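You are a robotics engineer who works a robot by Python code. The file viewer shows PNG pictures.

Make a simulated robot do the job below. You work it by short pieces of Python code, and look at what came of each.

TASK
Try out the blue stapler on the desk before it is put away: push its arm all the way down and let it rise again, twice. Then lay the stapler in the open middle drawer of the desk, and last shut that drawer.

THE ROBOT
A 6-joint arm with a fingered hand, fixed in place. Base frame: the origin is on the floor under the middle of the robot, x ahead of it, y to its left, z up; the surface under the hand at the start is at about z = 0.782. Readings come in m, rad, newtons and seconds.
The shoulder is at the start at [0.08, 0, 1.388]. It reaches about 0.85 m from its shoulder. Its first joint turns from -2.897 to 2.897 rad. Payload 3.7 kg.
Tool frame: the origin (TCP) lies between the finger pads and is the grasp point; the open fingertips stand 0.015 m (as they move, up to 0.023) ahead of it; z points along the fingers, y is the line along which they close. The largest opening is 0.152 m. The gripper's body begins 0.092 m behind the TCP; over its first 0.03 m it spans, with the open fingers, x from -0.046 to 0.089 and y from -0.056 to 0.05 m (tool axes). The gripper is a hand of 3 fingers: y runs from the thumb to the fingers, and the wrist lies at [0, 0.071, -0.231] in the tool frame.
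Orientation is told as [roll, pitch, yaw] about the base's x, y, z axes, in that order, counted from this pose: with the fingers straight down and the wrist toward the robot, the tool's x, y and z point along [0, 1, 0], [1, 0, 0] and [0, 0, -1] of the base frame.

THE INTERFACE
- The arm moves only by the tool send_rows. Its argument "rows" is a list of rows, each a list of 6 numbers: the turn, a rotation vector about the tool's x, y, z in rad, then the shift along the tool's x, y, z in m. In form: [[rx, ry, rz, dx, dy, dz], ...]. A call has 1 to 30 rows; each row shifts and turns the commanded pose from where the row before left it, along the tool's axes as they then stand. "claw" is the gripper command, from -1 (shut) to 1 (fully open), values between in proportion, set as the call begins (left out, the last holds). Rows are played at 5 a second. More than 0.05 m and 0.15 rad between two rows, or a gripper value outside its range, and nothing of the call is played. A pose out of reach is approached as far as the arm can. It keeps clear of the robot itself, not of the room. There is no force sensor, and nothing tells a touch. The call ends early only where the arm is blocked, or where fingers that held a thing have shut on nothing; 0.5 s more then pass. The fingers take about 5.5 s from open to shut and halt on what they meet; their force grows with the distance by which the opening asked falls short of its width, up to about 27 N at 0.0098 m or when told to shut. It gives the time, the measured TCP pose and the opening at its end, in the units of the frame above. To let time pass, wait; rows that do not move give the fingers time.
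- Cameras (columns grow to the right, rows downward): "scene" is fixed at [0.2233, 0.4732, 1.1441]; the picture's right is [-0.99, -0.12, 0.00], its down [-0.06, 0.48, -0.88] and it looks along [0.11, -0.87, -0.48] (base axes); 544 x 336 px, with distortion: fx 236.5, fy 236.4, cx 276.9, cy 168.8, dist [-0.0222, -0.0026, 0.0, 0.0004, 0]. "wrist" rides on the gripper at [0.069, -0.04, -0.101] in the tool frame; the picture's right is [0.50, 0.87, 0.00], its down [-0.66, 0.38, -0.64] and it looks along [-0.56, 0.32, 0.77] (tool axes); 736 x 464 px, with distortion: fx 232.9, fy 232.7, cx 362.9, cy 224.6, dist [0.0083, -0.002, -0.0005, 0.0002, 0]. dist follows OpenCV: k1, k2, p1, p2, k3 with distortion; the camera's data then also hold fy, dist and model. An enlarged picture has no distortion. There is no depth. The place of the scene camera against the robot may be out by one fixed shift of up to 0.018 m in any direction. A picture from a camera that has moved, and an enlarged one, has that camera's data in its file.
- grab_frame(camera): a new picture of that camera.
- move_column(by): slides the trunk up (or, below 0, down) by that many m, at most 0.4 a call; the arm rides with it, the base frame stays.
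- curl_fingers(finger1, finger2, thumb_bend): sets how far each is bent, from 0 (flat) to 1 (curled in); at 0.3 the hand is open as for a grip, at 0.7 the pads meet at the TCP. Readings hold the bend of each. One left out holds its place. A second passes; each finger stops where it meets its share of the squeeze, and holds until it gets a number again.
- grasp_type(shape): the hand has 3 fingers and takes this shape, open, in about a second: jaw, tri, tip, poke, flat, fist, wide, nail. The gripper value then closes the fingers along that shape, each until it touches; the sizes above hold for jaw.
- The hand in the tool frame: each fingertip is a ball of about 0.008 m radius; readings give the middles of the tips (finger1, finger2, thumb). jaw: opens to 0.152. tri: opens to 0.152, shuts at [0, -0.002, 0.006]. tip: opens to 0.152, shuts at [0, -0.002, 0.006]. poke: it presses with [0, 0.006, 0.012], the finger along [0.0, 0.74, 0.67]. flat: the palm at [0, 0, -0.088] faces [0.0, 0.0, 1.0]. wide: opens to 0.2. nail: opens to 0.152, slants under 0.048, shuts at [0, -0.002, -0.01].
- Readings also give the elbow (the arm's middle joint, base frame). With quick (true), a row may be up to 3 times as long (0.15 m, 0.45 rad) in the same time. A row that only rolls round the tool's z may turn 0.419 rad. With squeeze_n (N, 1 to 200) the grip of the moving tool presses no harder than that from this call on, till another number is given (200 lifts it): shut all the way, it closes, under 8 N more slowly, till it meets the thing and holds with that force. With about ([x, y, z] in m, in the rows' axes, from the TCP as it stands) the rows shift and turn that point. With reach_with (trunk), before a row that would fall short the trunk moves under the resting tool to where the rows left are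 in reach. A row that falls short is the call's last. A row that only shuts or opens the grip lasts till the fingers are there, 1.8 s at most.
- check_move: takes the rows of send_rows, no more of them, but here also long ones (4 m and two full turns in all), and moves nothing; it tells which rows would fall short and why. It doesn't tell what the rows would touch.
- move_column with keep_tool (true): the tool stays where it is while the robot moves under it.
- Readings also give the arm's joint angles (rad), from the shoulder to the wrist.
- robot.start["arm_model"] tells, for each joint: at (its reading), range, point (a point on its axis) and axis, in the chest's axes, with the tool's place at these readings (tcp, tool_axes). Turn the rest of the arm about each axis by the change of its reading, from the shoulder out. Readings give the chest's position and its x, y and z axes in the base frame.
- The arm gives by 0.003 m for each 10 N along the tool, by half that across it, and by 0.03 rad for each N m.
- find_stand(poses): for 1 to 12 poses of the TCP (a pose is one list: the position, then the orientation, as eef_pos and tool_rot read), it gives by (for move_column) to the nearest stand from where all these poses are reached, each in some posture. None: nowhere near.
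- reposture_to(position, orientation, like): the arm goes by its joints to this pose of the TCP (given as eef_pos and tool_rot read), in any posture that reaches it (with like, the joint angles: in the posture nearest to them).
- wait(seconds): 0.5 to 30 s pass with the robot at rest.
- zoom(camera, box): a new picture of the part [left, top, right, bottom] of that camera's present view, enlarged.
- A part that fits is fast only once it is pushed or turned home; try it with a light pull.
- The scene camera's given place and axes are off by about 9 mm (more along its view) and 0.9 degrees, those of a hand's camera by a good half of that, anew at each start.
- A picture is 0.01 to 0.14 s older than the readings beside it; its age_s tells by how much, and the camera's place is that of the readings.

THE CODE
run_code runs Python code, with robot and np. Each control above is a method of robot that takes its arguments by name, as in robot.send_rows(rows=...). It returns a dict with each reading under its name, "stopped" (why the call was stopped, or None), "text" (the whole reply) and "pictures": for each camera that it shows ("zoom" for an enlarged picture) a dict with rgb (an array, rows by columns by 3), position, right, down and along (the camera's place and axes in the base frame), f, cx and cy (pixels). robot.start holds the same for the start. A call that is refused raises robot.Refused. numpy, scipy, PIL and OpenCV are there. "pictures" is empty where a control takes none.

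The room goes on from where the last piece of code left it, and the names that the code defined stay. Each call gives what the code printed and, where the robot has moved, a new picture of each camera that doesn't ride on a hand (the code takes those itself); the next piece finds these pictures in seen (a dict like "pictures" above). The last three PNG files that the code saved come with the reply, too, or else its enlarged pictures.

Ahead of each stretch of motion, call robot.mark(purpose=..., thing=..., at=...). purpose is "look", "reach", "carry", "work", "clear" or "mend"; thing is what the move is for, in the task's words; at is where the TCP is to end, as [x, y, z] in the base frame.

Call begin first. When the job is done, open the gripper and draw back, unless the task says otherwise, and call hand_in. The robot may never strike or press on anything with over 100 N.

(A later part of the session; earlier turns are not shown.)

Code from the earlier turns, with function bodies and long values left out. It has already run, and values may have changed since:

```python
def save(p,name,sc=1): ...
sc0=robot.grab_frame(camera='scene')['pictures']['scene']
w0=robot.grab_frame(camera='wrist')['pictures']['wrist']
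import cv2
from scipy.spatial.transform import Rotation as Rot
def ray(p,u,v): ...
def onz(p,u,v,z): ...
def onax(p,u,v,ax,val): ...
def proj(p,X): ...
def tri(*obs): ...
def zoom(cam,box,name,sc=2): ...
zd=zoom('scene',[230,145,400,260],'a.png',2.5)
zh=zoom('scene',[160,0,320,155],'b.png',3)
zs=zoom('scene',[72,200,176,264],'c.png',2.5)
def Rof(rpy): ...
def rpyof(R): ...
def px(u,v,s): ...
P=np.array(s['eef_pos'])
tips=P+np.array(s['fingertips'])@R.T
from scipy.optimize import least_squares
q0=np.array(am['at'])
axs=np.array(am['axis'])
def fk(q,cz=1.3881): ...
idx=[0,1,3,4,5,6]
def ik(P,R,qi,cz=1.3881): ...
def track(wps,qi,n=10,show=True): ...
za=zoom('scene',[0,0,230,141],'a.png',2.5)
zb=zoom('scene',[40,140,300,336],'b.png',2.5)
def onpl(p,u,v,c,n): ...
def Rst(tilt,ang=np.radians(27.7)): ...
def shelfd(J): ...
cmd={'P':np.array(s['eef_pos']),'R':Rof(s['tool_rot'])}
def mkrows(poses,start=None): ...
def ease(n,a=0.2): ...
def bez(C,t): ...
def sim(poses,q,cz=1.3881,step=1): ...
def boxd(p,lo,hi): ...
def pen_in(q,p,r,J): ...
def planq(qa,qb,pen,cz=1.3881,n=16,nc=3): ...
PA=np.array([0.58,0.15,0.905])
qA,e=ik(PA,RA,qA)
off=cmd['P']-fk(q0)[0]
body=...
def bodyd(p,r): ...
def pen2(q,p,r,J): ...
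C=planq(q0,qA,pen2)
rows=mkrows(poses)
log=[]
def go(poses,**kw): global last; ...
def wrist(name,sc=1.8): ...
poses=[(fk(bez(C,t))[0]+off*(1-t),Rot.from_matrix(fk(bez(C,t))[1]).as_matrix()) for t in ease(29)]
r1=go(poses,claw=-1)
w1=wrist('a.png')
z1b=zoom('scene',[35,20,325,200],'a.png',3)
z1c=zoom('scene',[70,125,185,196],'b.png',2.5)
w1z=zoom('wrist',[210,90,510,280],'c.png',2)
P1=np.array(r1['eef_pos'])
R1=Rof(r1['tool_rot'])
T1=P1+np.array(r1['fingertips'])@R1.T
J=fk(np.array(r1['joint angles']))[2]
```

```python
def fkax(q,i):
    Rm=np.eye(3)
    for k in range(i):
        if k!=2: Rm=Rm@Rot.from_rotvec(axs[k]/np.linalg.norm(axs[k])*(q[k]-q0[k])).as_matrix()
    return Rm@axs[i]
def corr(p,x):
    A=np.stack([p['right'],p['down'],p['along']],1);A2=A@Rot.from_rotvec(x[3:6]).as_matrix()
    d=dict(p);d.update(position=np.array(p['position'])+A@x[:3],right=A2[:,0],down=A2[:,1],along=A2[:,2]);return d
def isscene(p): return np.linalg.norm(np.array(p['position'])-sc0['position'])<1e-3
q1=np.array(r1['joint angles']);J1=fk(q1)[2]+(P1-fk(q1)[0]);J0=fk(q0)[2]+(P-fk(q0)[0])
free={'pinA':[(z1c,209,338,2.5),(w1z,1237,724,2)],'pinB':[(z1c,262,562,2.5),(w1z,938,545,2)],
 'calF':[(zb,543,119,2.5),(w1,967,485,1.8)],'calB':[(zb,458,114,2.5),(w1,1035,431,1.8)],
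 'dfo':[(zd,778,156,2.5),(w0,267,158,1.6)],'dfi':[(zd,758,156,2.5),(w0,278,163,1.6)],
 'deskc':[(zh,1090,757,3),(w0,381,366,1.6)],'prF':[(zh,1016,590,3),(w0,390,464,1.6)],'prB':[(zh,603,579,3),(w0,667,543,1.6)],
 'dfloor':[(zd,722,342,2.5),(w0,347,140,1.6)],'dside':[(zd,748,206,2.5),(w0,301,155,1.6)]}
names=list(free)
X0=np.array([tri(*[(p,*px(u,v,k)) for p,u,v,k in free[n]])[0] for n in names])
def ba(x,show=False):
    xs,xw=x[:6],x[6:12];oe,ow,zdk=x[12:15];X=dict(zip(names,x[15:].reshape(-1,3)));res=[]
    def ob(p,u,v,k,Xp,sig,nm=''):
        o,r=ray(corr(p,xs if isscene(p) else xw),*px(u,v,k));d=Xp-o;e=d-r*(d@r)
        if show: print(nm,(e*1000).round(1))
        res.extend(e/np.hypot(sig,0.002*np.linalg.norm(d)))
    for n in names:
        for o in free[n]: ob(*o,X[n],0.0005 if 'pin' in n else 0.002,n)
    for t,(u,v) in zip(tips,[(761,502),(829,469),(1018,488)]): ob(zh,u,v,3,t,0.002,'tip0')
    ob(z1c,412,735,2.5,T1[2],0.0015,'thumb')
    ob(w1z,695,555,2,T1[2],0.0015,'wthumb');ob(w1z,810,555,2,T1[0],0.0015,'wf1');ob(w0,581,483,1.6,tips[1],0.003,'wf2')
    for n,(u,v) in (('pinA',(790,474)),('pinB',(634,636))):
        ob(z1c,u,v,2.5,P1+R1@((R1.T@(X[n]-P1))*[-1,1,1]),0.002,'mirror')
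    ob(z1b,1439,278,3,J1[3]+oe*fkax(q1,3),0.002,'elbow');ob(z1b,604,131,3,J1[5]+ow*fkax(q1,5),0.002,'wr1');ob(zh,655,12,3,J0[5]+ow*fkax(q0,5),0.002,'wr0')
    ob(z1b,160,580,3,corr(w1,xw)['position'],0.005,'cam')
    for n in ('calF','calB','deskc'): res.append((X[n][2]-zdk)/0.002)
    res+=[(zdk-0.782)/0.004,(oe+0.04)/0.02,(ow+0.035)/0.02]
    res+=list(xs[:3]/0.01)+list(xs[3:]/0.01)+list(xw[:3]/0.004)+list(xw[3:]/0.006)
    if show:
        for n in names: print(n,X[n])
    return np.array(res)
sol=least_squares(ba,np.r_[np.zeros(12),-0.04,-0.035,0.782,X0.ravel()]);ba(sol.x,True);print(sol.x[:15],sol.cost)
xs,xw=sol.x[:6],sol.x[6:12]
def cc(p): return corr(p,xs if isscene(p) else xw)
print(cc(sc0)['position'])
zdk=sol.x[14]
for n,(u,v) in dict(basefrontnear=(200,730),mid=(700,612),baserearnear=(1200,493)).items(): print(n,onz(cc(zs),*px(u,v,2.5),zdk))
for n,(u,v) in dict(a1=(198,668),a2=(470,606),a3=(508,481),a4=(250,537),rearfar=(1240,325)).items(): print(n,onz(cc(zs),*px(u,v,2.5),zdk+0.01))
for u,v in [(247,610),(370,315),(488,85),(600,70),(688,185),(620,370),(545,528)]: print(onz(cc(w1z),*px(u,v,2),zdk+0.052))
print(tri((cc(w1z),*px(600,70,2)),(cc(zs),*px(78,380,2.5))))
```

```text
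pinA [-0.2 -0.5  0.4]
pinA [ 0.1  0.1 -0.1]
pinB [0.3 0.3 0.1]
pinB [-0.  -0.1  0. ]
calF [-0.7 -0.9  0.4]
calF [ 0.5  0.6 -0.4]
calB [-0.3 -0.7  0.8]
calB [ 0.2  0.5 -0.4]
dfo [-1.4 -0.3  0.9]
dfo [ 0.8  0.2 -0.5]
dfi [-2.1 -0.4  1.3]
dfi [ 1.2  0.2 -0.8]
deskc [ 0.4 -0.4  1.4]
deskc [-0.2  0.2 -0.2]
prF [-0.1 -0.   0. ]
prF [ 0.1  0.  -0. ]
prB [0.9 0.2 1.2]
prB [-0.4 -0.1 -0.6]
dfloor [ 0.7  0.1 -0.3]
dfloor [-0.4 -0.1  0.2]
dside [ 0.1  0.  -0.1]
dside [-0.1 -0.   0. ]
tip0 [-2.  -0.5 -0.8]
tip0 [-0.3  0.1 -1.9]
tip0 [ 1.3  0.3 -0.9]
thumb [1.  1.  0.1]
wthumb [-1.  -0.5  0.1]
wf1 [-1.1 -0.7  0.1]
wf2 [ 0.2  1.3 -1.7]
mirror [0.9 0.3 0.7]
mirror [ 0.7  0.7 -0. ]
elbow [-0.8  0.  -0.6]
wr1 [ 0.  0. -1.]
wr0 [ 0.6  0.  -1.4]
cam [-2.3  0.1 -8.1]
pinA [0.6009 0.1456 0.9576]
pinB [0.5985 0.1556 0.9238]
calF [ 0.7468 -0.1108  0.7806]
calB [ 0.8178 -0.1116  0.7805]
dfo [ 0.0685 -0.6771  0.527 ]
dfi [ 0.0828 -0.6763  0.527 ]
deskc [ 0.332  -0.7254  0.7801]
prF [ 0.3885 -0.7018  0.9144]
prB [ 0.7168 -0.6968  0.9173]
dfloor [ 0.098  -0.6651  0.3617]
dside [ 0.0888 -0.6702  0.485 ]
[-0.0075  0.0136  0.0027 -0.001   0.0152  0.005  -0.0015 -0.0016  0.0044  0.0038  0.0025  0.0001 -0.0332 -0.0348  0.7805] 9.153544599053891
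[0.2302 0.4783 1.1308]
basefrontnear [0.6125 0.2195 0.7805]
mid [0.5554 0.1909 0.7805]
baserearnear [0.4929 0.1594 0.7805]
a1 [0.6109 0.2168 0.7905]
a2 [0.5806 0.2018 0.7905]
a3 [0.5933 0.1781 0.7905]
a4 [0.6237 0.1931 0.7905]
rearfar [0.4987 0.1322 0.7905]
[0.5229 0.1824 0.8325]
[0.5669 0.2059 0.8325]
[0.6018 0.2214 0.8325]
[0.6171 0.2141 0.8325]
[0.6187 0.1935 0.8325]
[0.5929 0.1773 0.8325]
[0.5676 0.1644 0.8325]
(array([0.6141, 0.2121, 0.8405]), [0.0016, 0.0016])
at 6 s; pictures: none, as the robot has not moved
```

```python
ang=np.radians(27);u_=np.array([np.cos(ang),np.sin(ang),0]);n_=np.array([-np.sin(ang),np.cos(ang),0]);ez=np.array([0,0,1.])
nc=-0.093
for nme,(u,v,o) in dict(nose=(72,405,0.004),t1=(165,295,-.010),t15=(280,265,-.011),t2=(400,237,-.011),t25=(550,210,-.011),t3=(700,192,-.011),t35=(900,180,-.011),t4=(1170,177,-.011),bf=(125,475,.015),bm=(640,405,.018),br=(1160,350,.015),mag=(122,527,.010),magtop=(105,478,.010),magr=(965,405,.010),anv1=(203,662,.0135),anv2=(470,603,.0135),anv3=(505,485,-.0135),base1=(200,730,.018),base2=(1200,493,.018),baser=(1262,400,0),basef=(150,650,.01),blk1=(1005,475,.013),blk2=(1190,440,.013)).items():
    X=onpl(cc(zs),*px(u,v,2.5),(nc+o)*n_,n_);print(nme,'along',round(X@u_,4),'z',round(X[2],4))
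for zz in (1.14,1.15):
    print([onz(cc(zb),*px(u,v,2.5),2*0.781-zz) for u,v in [(250,828),(745,230),(665,828),(830,478),(915,305)]])
print([onax(cc(za),*px(u,v,2.5),0,0.58) for u,v in [(0,188),(600,217),(1250,246)]],[onax(cc(za),*px(u,v,2.5),0,0.845) for u,v in [(0,222),(600,240)]])
for tilt in (12,15,18,20,24):
    for zz in (0.87,0.825):
        q,e=ik(0.617*u_+nc*n_+zz*ez,Rst(tilt,ang),q1);J=fk(q)[2]
        print(tilt,zz,q[idx].round(2),round(e,4),J[5].round(3),'disc',(J[5]-0.035*fkax(q,5)).round(3))
```

```text
nose along 0.6433 z 0.8372
t1 along 0.6346 z 0.8426
t15 along 0.6209 z 0.8431
t2 along 0.606 z 0.8437
t25 along 0.5873 z 0.8432
t3 along 0.5685 z 0.8411
t35 along 0.543 z 0.836
t4 along 0.5071 z 0.8261
bf along 0.6359 z 0.8317
bm along 0.5753 z 0.8268
br along 0.5101 z 0.8134
mag along 0.6419 z 0.8193
magtop along 0.6409 z 0.8282
magr along 0.5389 z 0.8074
anv1 along 0.6394 z 0.7953
anv2 along 0.6068 z 0.7947
anv3 along 0.6082 z 0.7932
base1 along 0.6412 z 0.787
base2 along 0.51 z 0.7864
baser along 0.5014 z 0.7868
basef along 0.6462 z 0.7967
blk1 along 0.5361 z 0.7947
blk2 along 0.5103 z 0.7931
[array([0.8405, 0.2141, 0.422 ]), array([ 0.8321, -0.4654,  0.422 ]), array([0.5711, 0.1843, 0.422 ]), array([ 0.5739, -0.1013,  0.422 ]), array([ 0.5724, -0.3469,  0.422 ])]
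[array([0.8491, 0.2103, 0.412 ]), array([ 0.8406, -0.4787,  0.412 ]), array([0.5759, 0.1801, 0.412 ]), array([ 0.5787, -0.1095,  0.412 ]), array([ 0.5772, -0.3585,  0.412 ])]
[array([0.58  , 0.2149, 1.145 ]), array([0.58  , 0.0655, 1.1451]), array([ 0.58  , -0.4796,  1.1471])] [array([0.845 , 0.0205, 1.1454]), array([ 0.845 , -0.2422,  1.1454])]
12 0.87 [-0.22  0.75  0.7   0.73 -1.48  1.16] 0.0 [0.581 0.112 1.096] disc [0.578 0.139 1.119]
12 0.825 [-0.22  0.88  0.26  0.77 -1.24  0.94] 0.0065 [0.574 0.112 1.054] disc [0.579 0.138 1.076]
15 0.87 [-0.21  0.69  0.81  0.74 -1.49  1.16] 0.0 [0.571 0.107 1.093] disc [0.567 0.133 1.116]
15 0.825 [-0.21  0.85  0.29  0.79 -1.23  0.9 ] 0.0 [0.571 0.107 1.048] disc [0.576 0.133 1.07 ]
18 0.87 [-0.21  0.64  0.89  0.75 -1.48  1.14] 0.0 [0.561 0.102 1.089] disc [0.556 0.127 1.113]
18 0.825 [-0.21  0.72  0.55  0.79 -1.29  0.96] 0.0 [0.561 0.102 1.044] disc [0.563 0.128 1.068]
20 0.87 [-0.2   0.61  0.94  0.77 -1.47  1.13] 0.0 [0.554 0.098 1.087] disc [0.549 0.123 1.111]
20 0.825 [-0.2   0.67  0.64  0.8  -1.3   0.96] 0.0 [0.554 0.098 1.042] disc [0.555 0.124 1.066]
24 0.87 [-0.2   0.55  1.02  0.79 -1.45  1.09] 0.0 [0.54  0.092 1.081] disc [0.536 0.116 1.105]
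24 0.825 [-0.2   0.6   0.75  0.82 -1.29  0.93] 0.0 [0.54  0.092 1.036] disc [0.541 0.116 1.061]
at 6 s; pictures: none, as the robot has not moved
```

```python
nc=-0.094
def S(a,z,dn=0): return a*u_+(nc+dn)*n_+z*ez
def slerp(Ra,Rb,t): return Ra@Rot.from_rotvec(t*Rot.from_matrix(Ra.T@Rb).as_rotvec()).as_matrix()
Rp=Rst(20,ang)
bias=np.array([0.0005,0.0015,0])
top=S(0.614,0.868)-bias;bot=S(0.619,0.837)-bias
poses=[(bez([cmd['P'],S(0.612,0.89)-bias,top],t),slerp(cmd['R'],Rp,t)) for t in (0.08,0.24,0.44,0.64,0.84,1)]
poses+=[(top+(bot-top)*t,Rp) for t in (0.18,0.34,0.5,0.65,0.8,0.92,1)]
sim(poses,q1,step=2)
robot.mark(purpose='work',thing='blue stapler arm',at=bot.tolist())
r2=go(poses)
z2=zoom('scene',[70,190,185,262],'a.png',2.5)
w2=wrist('b.png')
```

```text
0 [0.581 0.157 0.903] [ 27.   0. -62.] [-0.1   0.45  1.3   0.82 -1.61  1.11] e 0.0 elb [0.26 0.02 1.1 ] wr [0.52  0.045 1.107] shelf 0.071
2 [0.585 0.179 0.89 ] [ 24.   0. -63.] [-0.16  0.5   1.18  0.79 -1.55  1.13] e 0.0 elb [0.27 0.03 1.11] wr [0.533 0.073 1.1  ] shelf 0.065
4 [0.589 0.192 0.875] [ 21.   0. -63.] [-0.19  0.57  1.03  0.77 -1.5   1.13] e 0.0 elb [0.29 0.04 1.12] wr [0.546 0.091 1.09 ] shelf 0.065
6 [0.59  0.194 0.862] [ 20.   0. -63.] [-0.2   0.6   0.92  0.77 -1.46  1.11] e 0.0 elb [0.3  0.04 1.13] wr [0.552 0.095 1.079] shelf 0.072
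8 [0.591 0.195 0.852] [ 20.   0. -63.] [-0.2   0.62  0.85  0.77 -1.42  1.07] e 0.0 elb [0.3  0.04 1.13] wr [0.553 0.096 1.069] shelf 0.08
10 [0.593 0.195 0.843] [ 20.   0. -63.] [-0.2   0.64  0.78  0.78 -1.38  1.03] e 0.0 elb [0.31 0.05 1.13] wr [0.555 0.097 1.06 ] shelf 0.089
12 [0.594 0.196 0.837] [ 20.   0. -63.] [-0.2   0.65  0.72  0.78 -1.35  1.  ] e 0.0 elb [0.31 0.05 1.14] wr [0.556 0.097 1.054] shelf 0.095
time: 9.4
eef_pos: [0.5963, 0.1956, 0.8405]
tool_rot: [0.355, 0.0, -1.099]
finger_gap: 0.0
shape: jaw
bend: [0.7, 0.71, 0.7]
fingertips: [[0.007, 0.0039, 0.007], [-0.005, 0.0028, 0.0052], [-0.0006, -0.0092, 0.006]]
joint angles: [-0.201, 0.661, 0.0, 0.719, 0.784, -1.353, 1.002]
elbow: [0.3125, 0.0487, 1.1407]
joints allow a turn about the tool's z of: [1.571, -0.349]
trunk travel left (down, up): [-0.748, 0.092]
chest position: [-0.0022, -0.001, 1.3884]
chest axes: [[1.0, -0.0001, 0.0013], [0.0001, 1.0, 0.0005], [-0.0013, -0.0005, 1.0]]
stopped None | meas-cmd [ 0.0026 -0.0002  0.0035] [ 0.0027 -0.0053  0.0006]
at 9 s; pictures: scene, a.png, b.png
```

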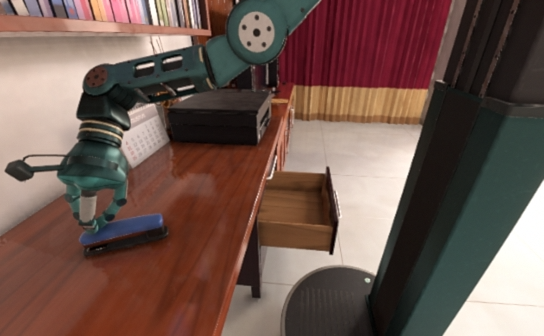

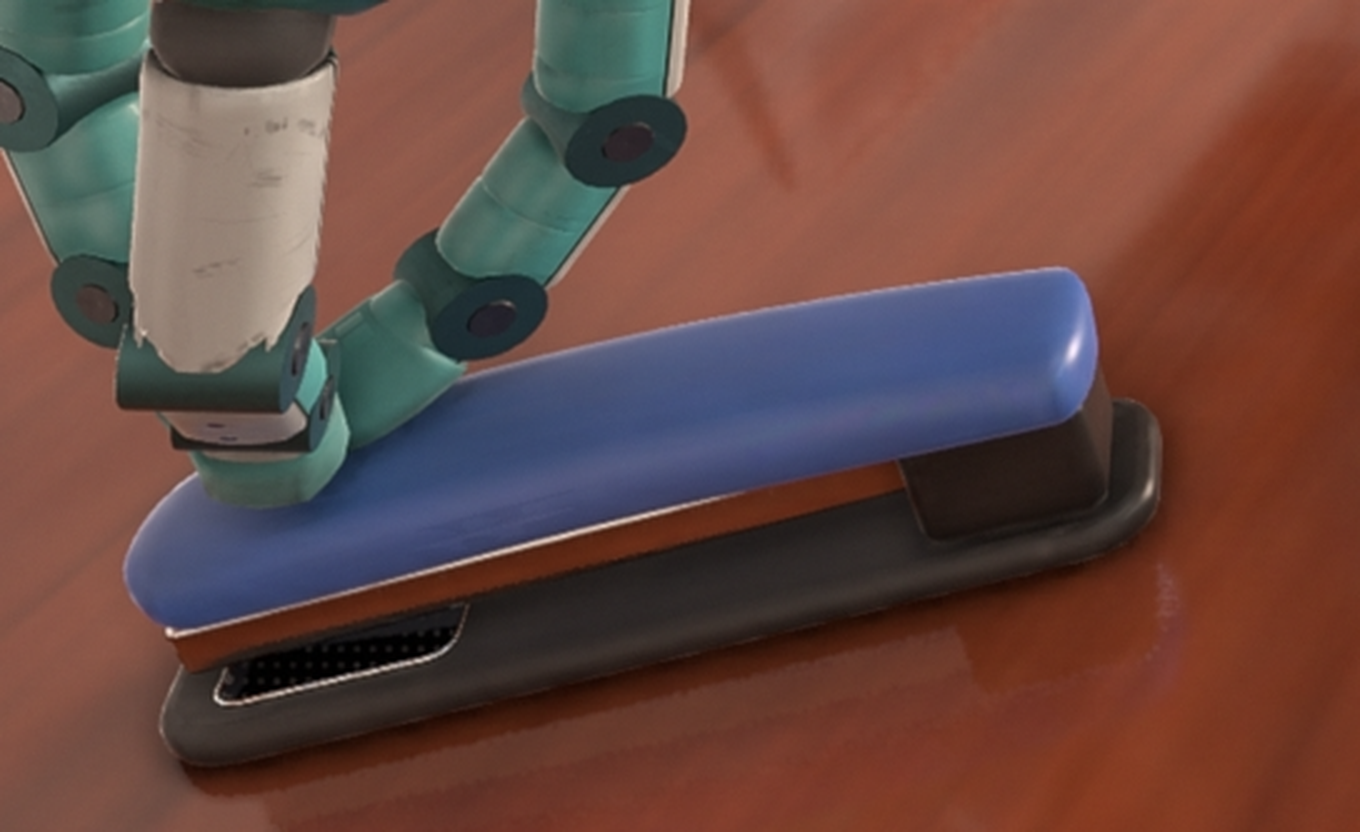

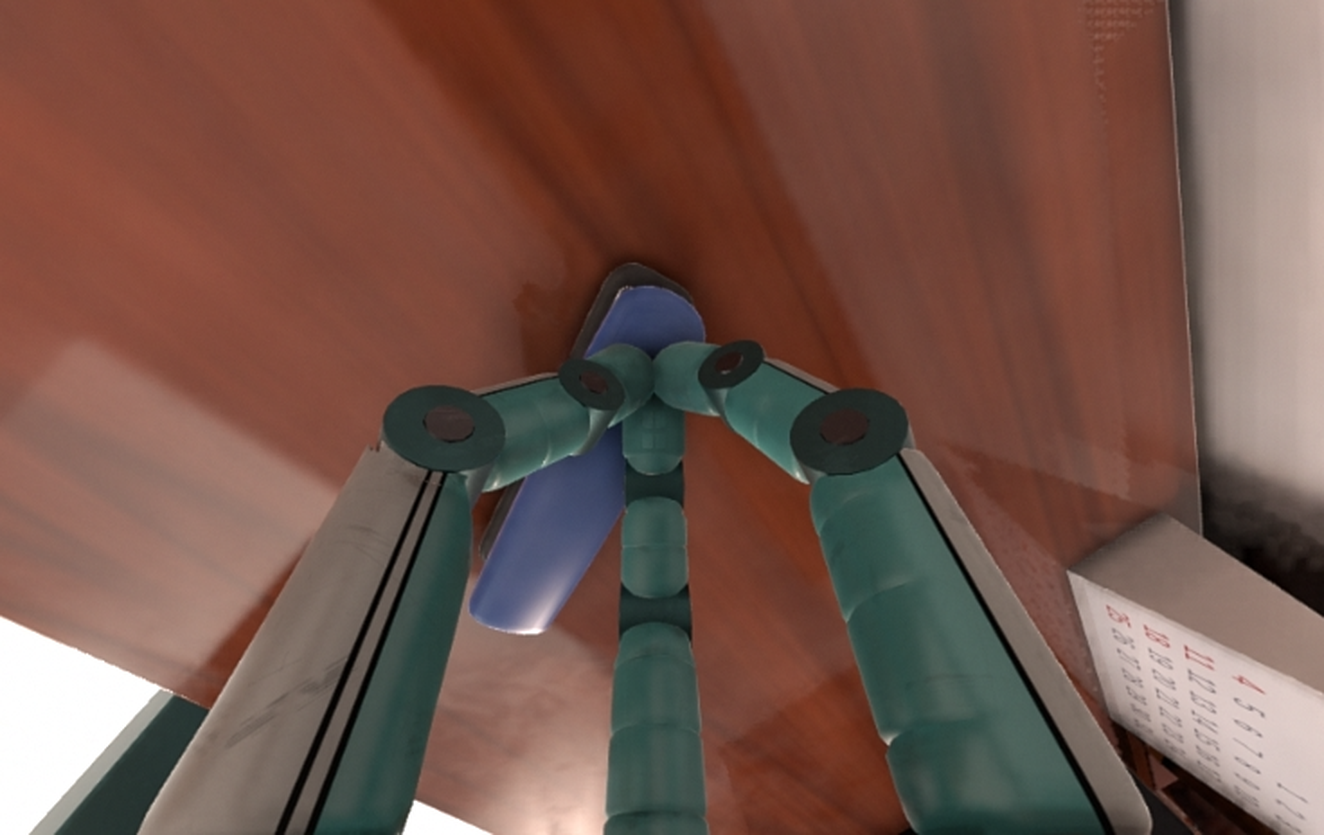

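```python
for nme,(u,v,o) in dict(mag=(186,675,.010),magtop=(170,635,.010),anv1=(217,700,.0135),magr=(905,487,.01)).items():
    X=onpl(cc(z2),*px(u,v,2.5),(-0.093+o)*n_,n_);print(nme,'along',round(X@u_,4),'z',round(X[2],4))
z2b=zoom('scene',[74,228,126,260],'a.png',2.5)
```

```text
mag along 0.6427 z 0.7995
magtop along 0.6419 z 0.8081
anv1 along 0.6387 z 0.796
magr along 0.5382 z 0.8042
at 9 s; pictures: a.png
```

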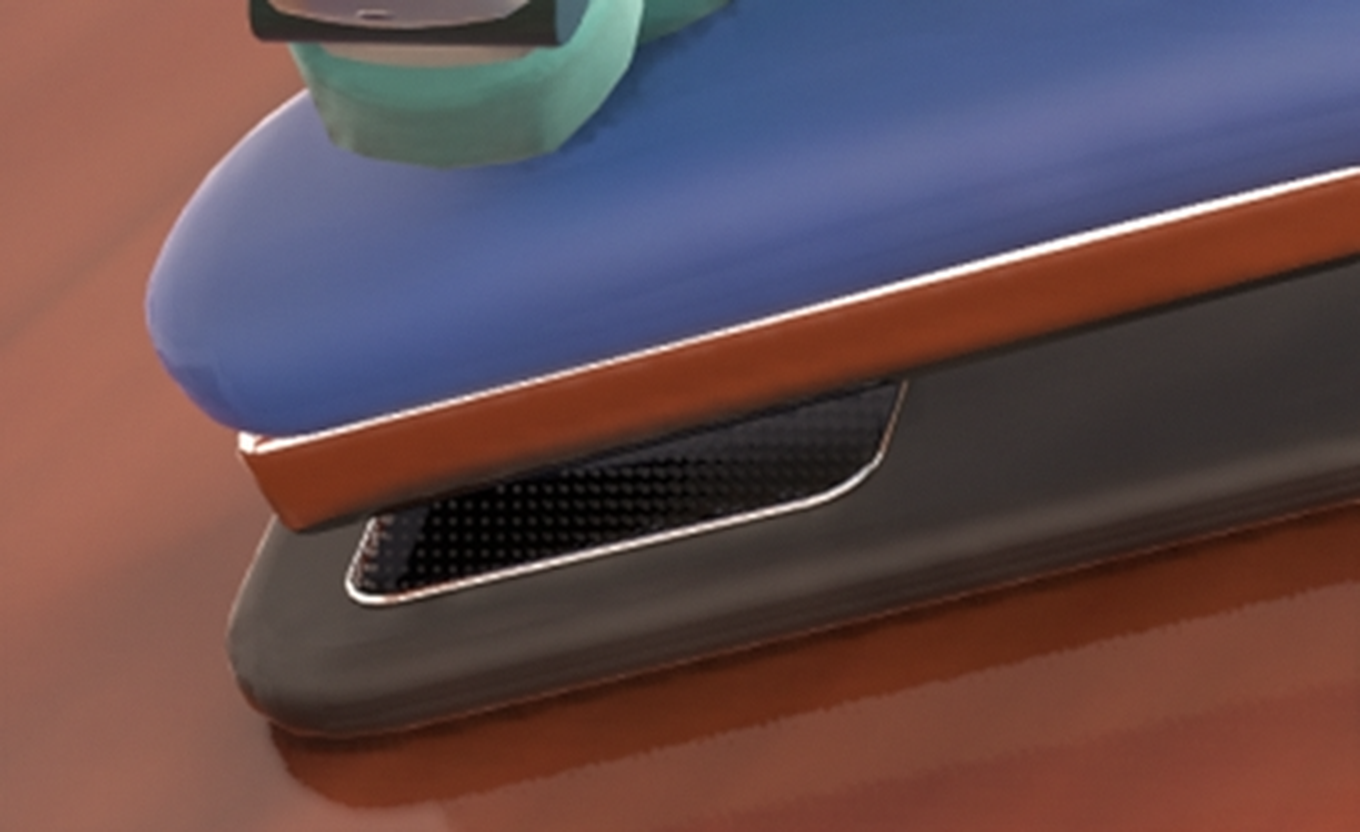

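```python
b0=cmd['P'].copy();bot=b0+np.array([0,0,-0.007])-0.001*u_
r3=go([(b0+(bot-b0)*t,Rp) for t in (0.4,0.75,1)])
z3=zoom('scene',[70,190,185,262],'a.png',2.5)
z3b=zoom('scene',[74,228,126,260],'b.png',2.5)
```

```text
time: 10.2
eef_pos: [0.5967, 0.1954, 0.8405]
tool_rot: [0.361, -0.002, -1.099]
finger_gap: 0.0014
shape: jaw
bend: [0.71, 0.72, 0.69]
fingertips: [[0.0055, 0.004, 0.0051], [-0.0038, 0.0032, 0.0036], [0.0, -0.0067, 0.0041]]
joint angles: [-0.201, 0.674, 0.0, 0.684, 0.791, -1.333, 0.981]
elbow: [0.3161, 0.0478, 1.145]
joints allow a turn about the tool's z of: [1.571, -0.349]
trunk travel left (down, up): [-0.748, 0.092]
chest position: [-0.0032, -0.0007, 1.3882]
chest axes: [[1.0, 0.0, 0.0026], [0.0, 1.0, 0.0007], [-0.0026, -0.0007, 1.0]]
stopped None | meas-cmd [0.0039 0.0001 0.0105] [ 0.0036 -0.0115  0.0006]
at 10 s; pictures: scene, a.png, b.png
```

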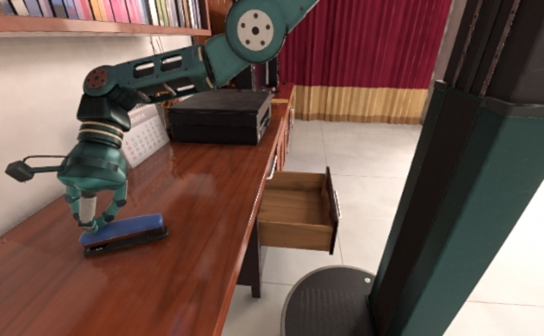

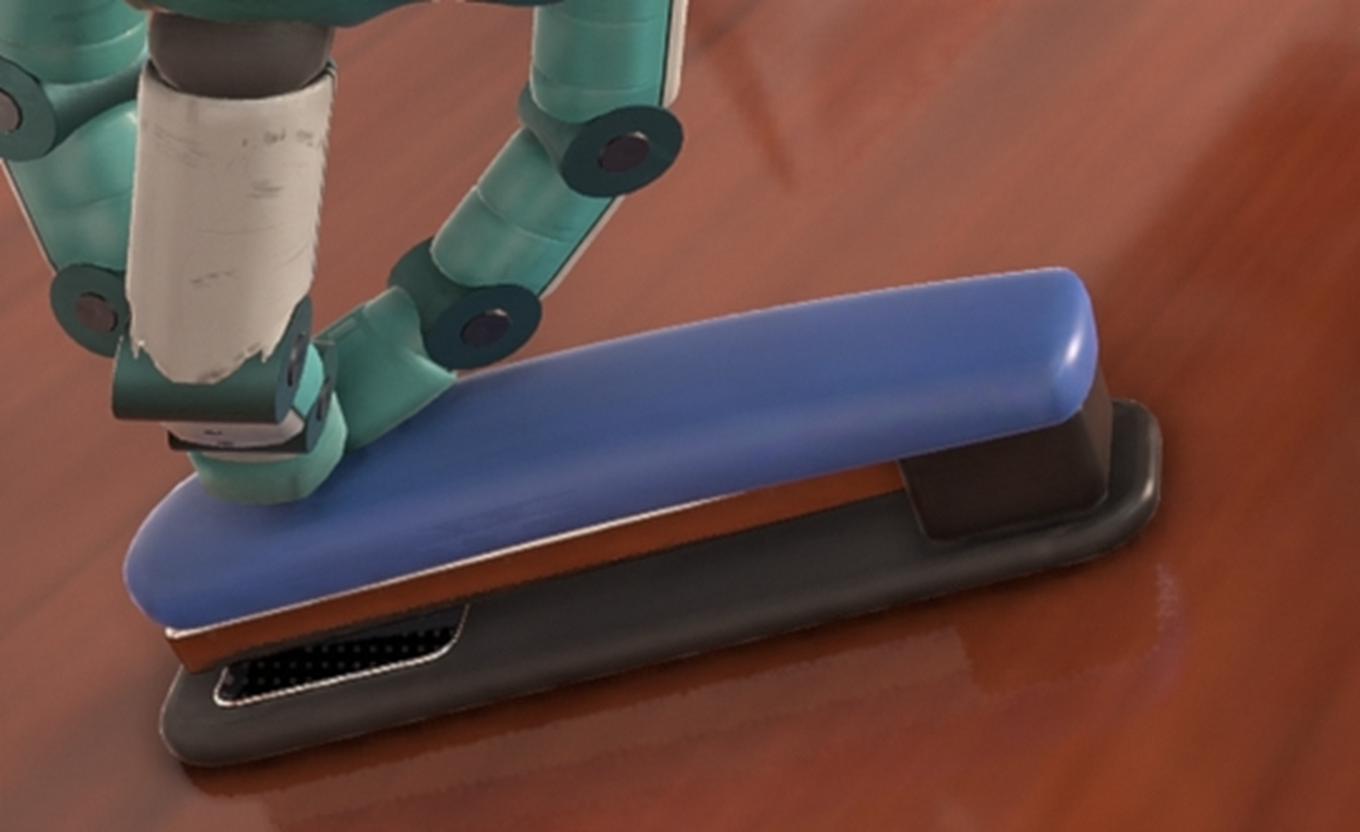

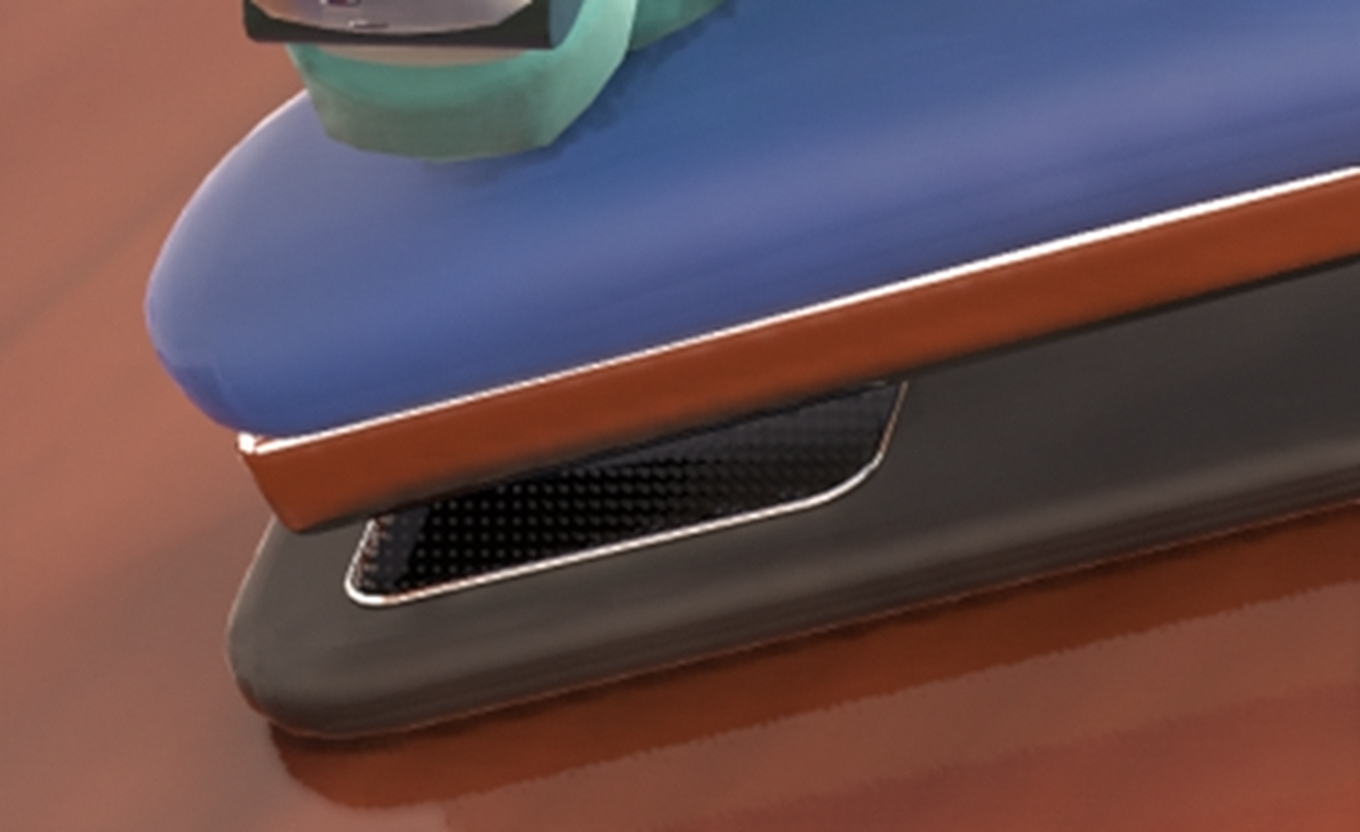

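```python
a=cv2.cvtColor(np.asarray(z2b['rgb']).astype(np.uint8),cv2.COLOR_RGB2GRAY).astype(np.float32);b=cv2.cvtColor(np.asarray(z3b['rgb']).astype(np.uint8),cv2.COLOR_RGB2GRAY).astype(np.float32)
for nm,sl in dict(nose=(slice(120,200),slice(50,200)),base=(slice(225,310),slice(80,230))).items():
    M=np.eye(2,3,dtype=np.float32);cv2.findTransformECC(a[sl],b[sl],M,cv2.MOTION_TRANSLATION);print(nm,M[:,2]/z2b['f']*430,'mm')
w3z=zoom('wrist',[300,130,420,205],'a.png',2)
```

```text
nose [0.0029 0.0396] mm
base [-0.011   0.0398] mm
at 10 s; pictures: a.png
```

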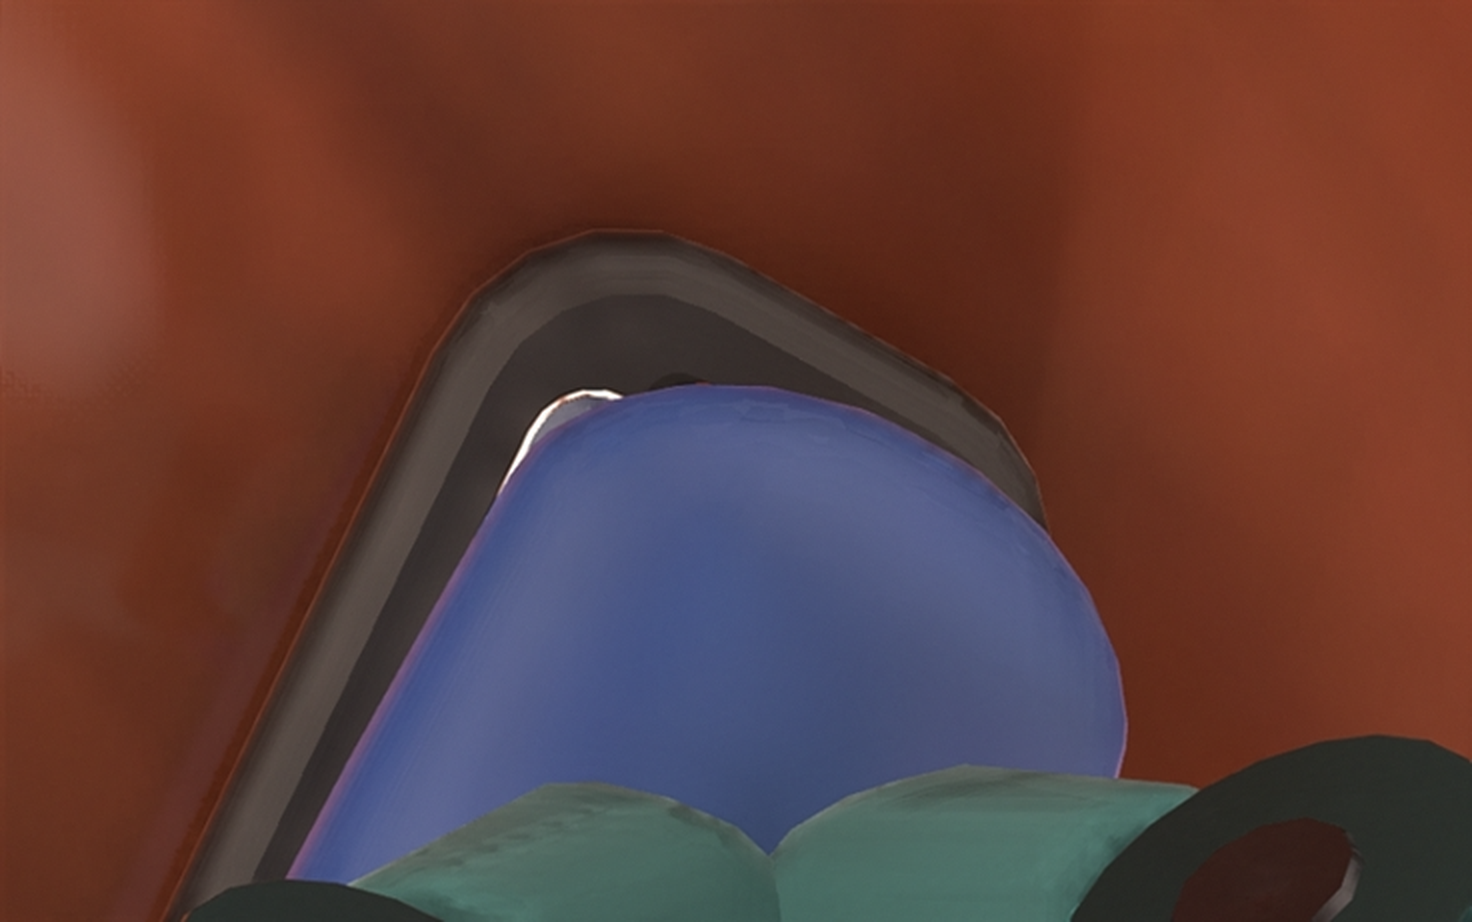

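```python
for nm,o in dict(anvil=((w3z,565,397,2),(z3b,353,597,2.5)),mag=((w3z,672,375,2),(z3b,293,530,2.5))).items():
    X,e=tri(*[(cc(p),*px(u,v,k)) for p,u,v,k in o]);print(nm,X@u_,X@n_,X[2],e)
top=S(0.614,0.867)-bias
b0=cmd['P'].copy()
robot.mark(purpose='work',thing='blue stapler arm',at=top.tolist())
r4=go([(b0+(top-b0)*t,Rp) for t in (0.14,0.33,0.53,0.73,0.9,1)])
z4=zoom('scene',[70,190,185,262],'a.png',2.5)
print(proj(z4,onz(zs,*px(122,527,2.5),0.82))*2.5)
```

```text
anvil 0.6401860298086505 -0.08049096986323225 0.7941202591583078 [0.0008, 0.0008]
mag 0.6438752139277636 -0.08459229466425192 0.7979558125609053 [0.001, 0.001]
time: 12.0
eef_pos: [0.5911, 0.1948, 0.8675]
tool_rot: [0.348, 0.0, -1.099]
finger_gap: 0.0
shape: jaw
bend: [0.7, 0.71, 0.71]
fingertips: [[0.0052, 0.0029, 0.0068], [-0.0051, 0.0031, 0.0062], [0.0, -0.0067, 0.0041]]
joint angles: [-0.201, 0.599, 0.0, 0.944, 0.764, -1.471, 1.119]
elbow: [0.2964, 0.0456, 1.1269]
joints allow a turn about the tool's z of: [1.571, -4.363]
trunk travel left (down, up): [-0.748, 0.092]
chest position: [0.0005, 0.0009, 1.3885]
chest axes: [[1.0, 0.0, -0.0002], [0.0, 1.0, -0.0001], [0.0002, 0.0001, 1.0]]
stopped None | meas-cmd [0.0018 0.0013 0.0005] [-0.0005  0.0009  0.0006]
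[[140.4944 582.5396]]
at 12 s; pictures: scene, a.png
```

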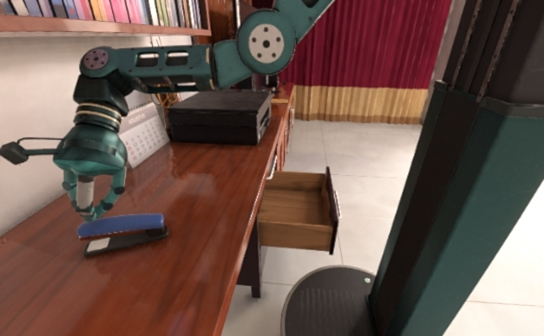

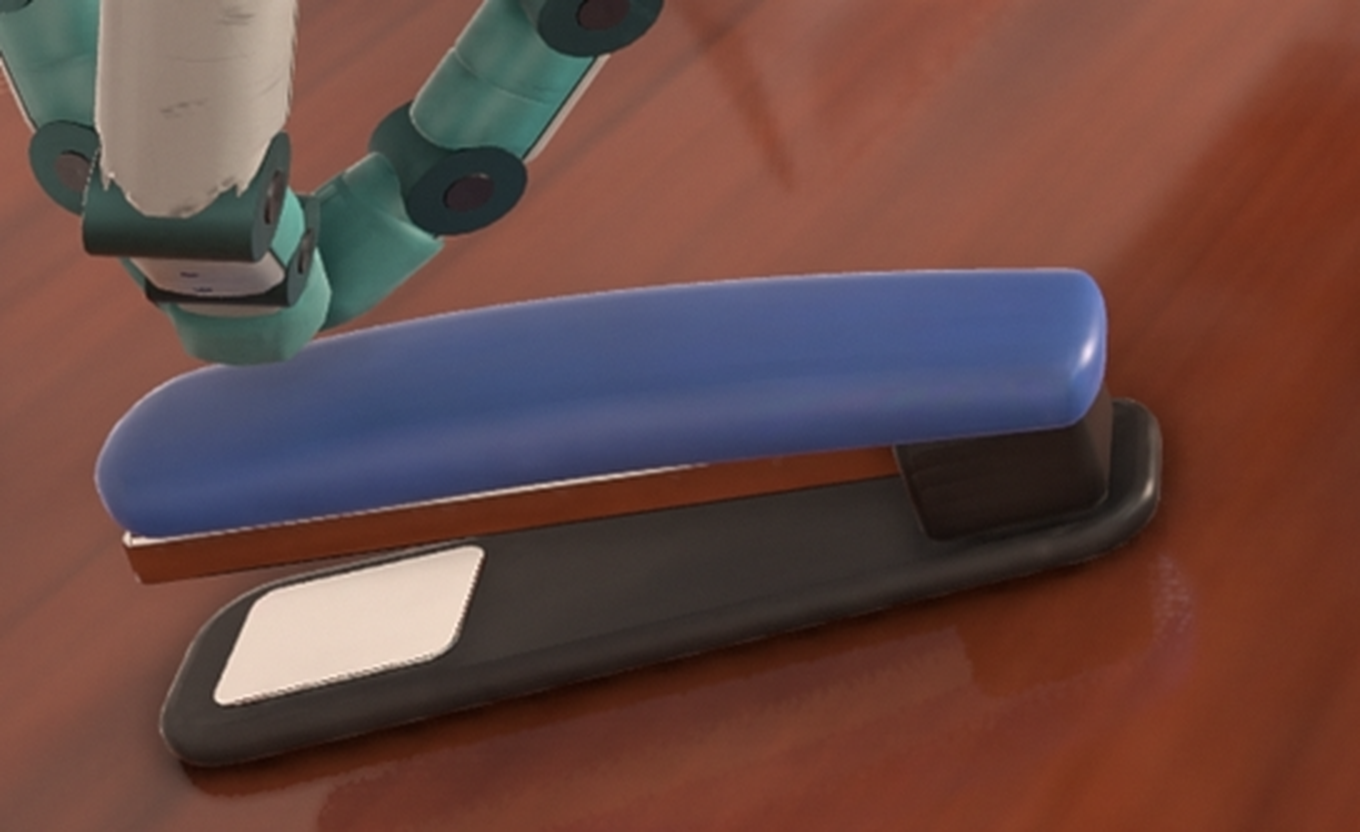

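```python
bot=S(0.617,0.833)-bias
robot.mark(purpose='work',thing='blue stapler arm',at=bot.tolist())
r5=go([(top+(bot-top)*t,Rp) for t in (0.1,0.26,0.43,0.6,0.76,0.9,1)])
z5b=zoom('scene',[74,228,126,260],'b.png',2.5)
b=cv2.cvtColor(np.asarray(z5b['rgb']).astype(np.uint8),cv2.COLOR_RGB2GRAY).astype(np.float32)
for nm,sl in dict(nose=(slice(120,200),slice(50,200)),base=(slice(225,310),slice(80,230))).items():
    M=np.eye(2,3,dtype=np.float32);cv2.findTransformECC(a[sl],b[sl],M,cv2.MOTION_TRANSLATION);print(nm,M[:,2]/z2b['f']*430,'mm')
w5z=zoom('wrist',[170,130,530,365],'a.png',2)
```

```text
time: 13.9
eef_pos: [0.5944, 0.1971, 0.8401]
tool_rot: [0.357, 0.001, -1.096]
finger_gap: 0.0003
shape: jaw
bend: [0.68, 0.71, 0.7]
fingertips: [[0.0097, 0.0052, 0.0073], [-0.0052, 0.0029, 0.0048], [0.0, -0.0086, 0.0066]]
joint angles: [-0.201, 0.656, 0.0, 0.724, 0.789, -1.353, 0.997]
elbow: [0.3116, 0.0459, 1.1376]
joints allow a turn about the tool's z of: [1.571, -0.349]
trunk travel left (down, up): [-0.748, 0.092]
chest position: [-0.0034, -0.0007, 1.3887]
chest axes: [[1.0, 0.0001, 0.0023], [-0.0001, 1.0, 0.0005], [-0.0023, -0.0005, 1.0]]
stopped None | meas-cmd [0.0025 0.0022 0.0071] [ 0.0045 -0.0066  0.0036]
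nose [0.0162 0.0302] mm
base [0.0101 0.0305] mm
at 14 s; pictures: scene, b.png, a.png
```

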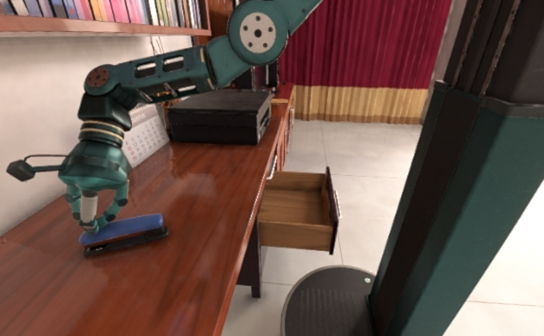

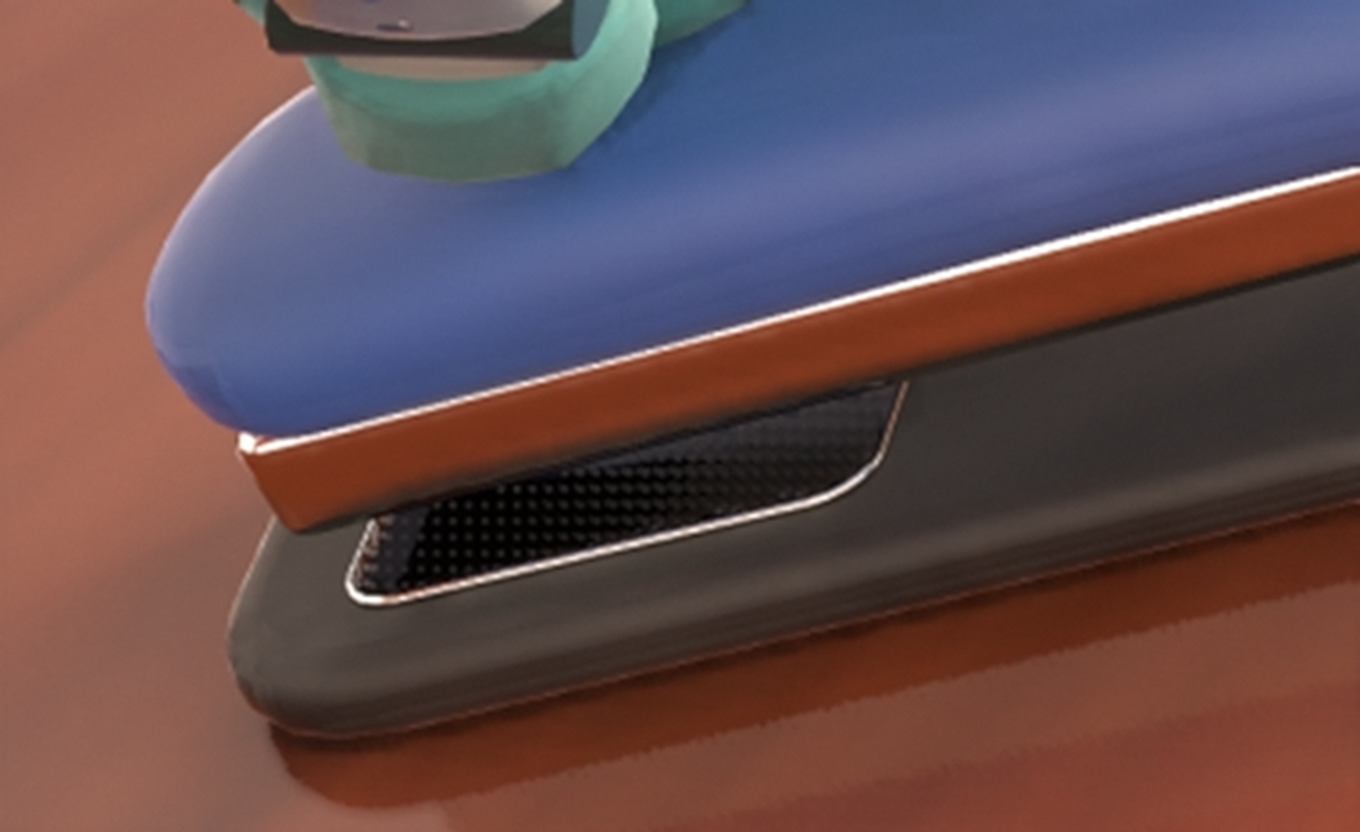

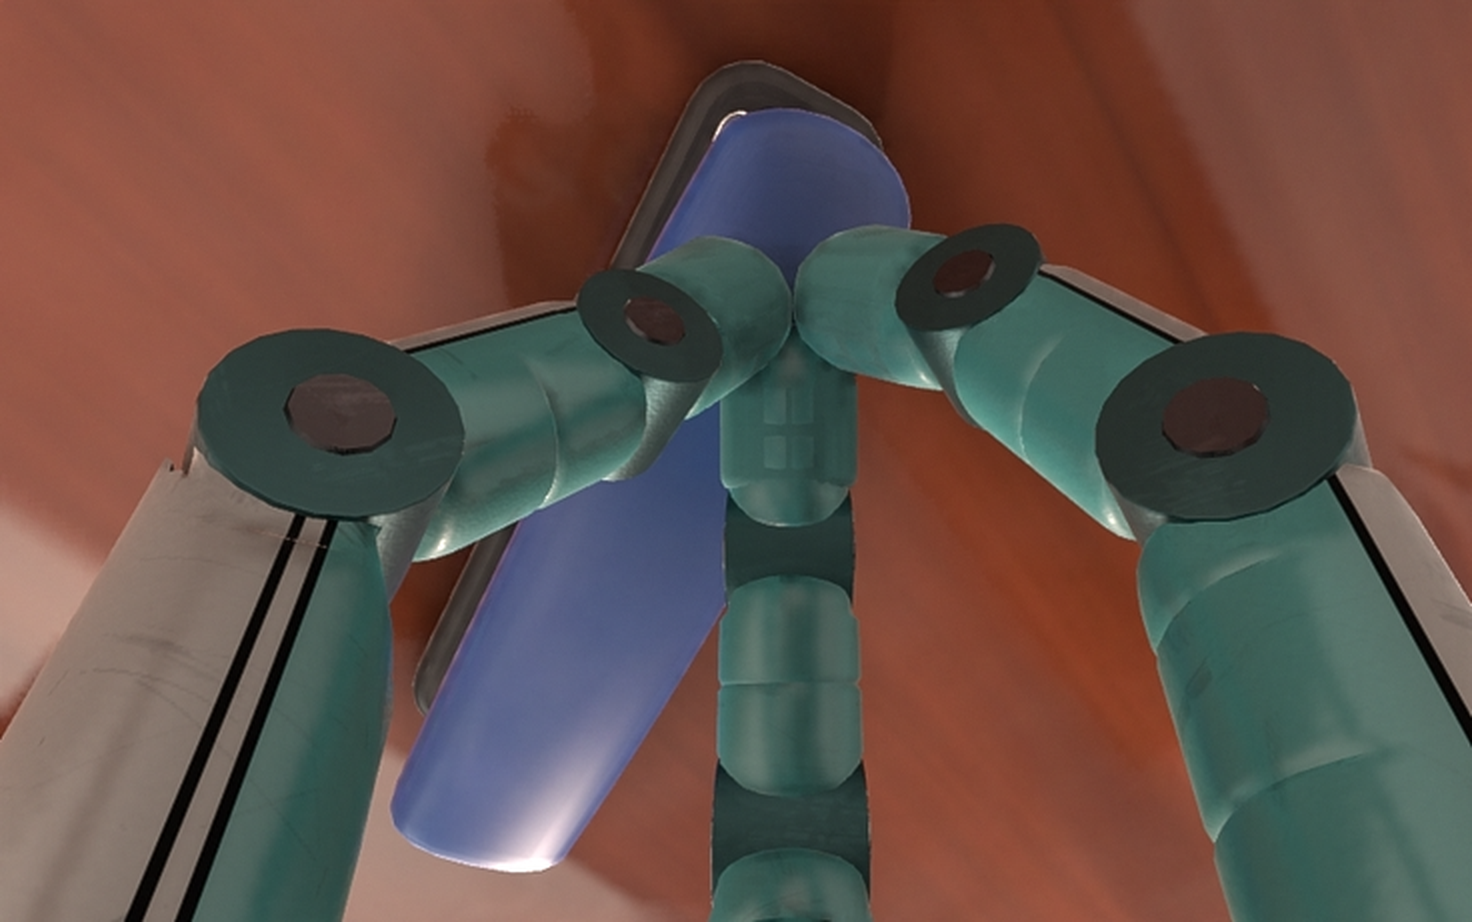

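```python
for u,v,zz in [(392,800,.817),(470,620,.817),(520,520,.817),(655,250,.814),(558,858,.817),(725,600,.819),(910,215,.815),(415,680,.786),(615,268,.786),(690,105,.786),(470,858,.824),(820,92,.786)]:
    X=onz(cc(w5z),*px(u,v,2),zz);print((u,v),round(X@u_,4),round(X@n_,4))
top=S(0.612,0.871)-bias
b0=cmd['P'].copy()
robot.mark(purpose='work',thing='blue stapler arm',at=top.tolist())
r6=go([(b0+(top-b0)*t,Rp) for t in (0.13,0.32,0.52,0.72,0.9,1)])
z6=zoom('scene',[70,190,185,262],'a.png',2.5)
```

```text
(392, 800) 0.502 -0.0776
(470, 620) 0.5442 -0.0757
(520, 520) 0.5658 -0.0758
(655, 250) 0.6168 -0.0763
(558, 858) 0.4974 -0.1123
(725, 600) 0.5653 -0.1146
(910, 215) 0.6402 -0.1105
(415, 680) 0.503 -0.0755
(615, 268) 0.6046 -0.0753
(690, 105) 0.6377 -0.0746
(470, 858) 0.5002 -0.0941
(820, 92) 0.6507 -0.0946
time: 15.6
eef_pos: [0.5898, 0.1937, 0.8704]
tool_rot: [0.348, -0.001, -1.098]
finger_gap: 0.0036
shape: jaw
bend: [0.7, 0.71, 0.69]
fingertips: [[0.0068, 0.0047, 0.0065], [-0.0064, 0.0022, 0.0042], [0.0007, -0.008, 0.0042]]
joint angles: [-0.197, 0.588, 0.0, 0.977, 0.763, -1.489, 1.133]
elbow: [0.295, 0.0416, 1.1256]
joints allow a turn about the tool's z of: [1.571, -4.363]
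trunk travel left (down, up): [-0.748, 0.092]
chest position: [0.001, 0.0001, 1.3862]
chest axes: [[1.0, -0.0001, -0.0001], [0.0001, 1.0, -0.0001], [0.0001, 0.0001, 1.0]]
stopped None | meas-cmd [ 0.0023  0.0011 -0.0006] [-0.0014  0.0005  0.0016]
at 16 s; pictures: scene, a.png
```

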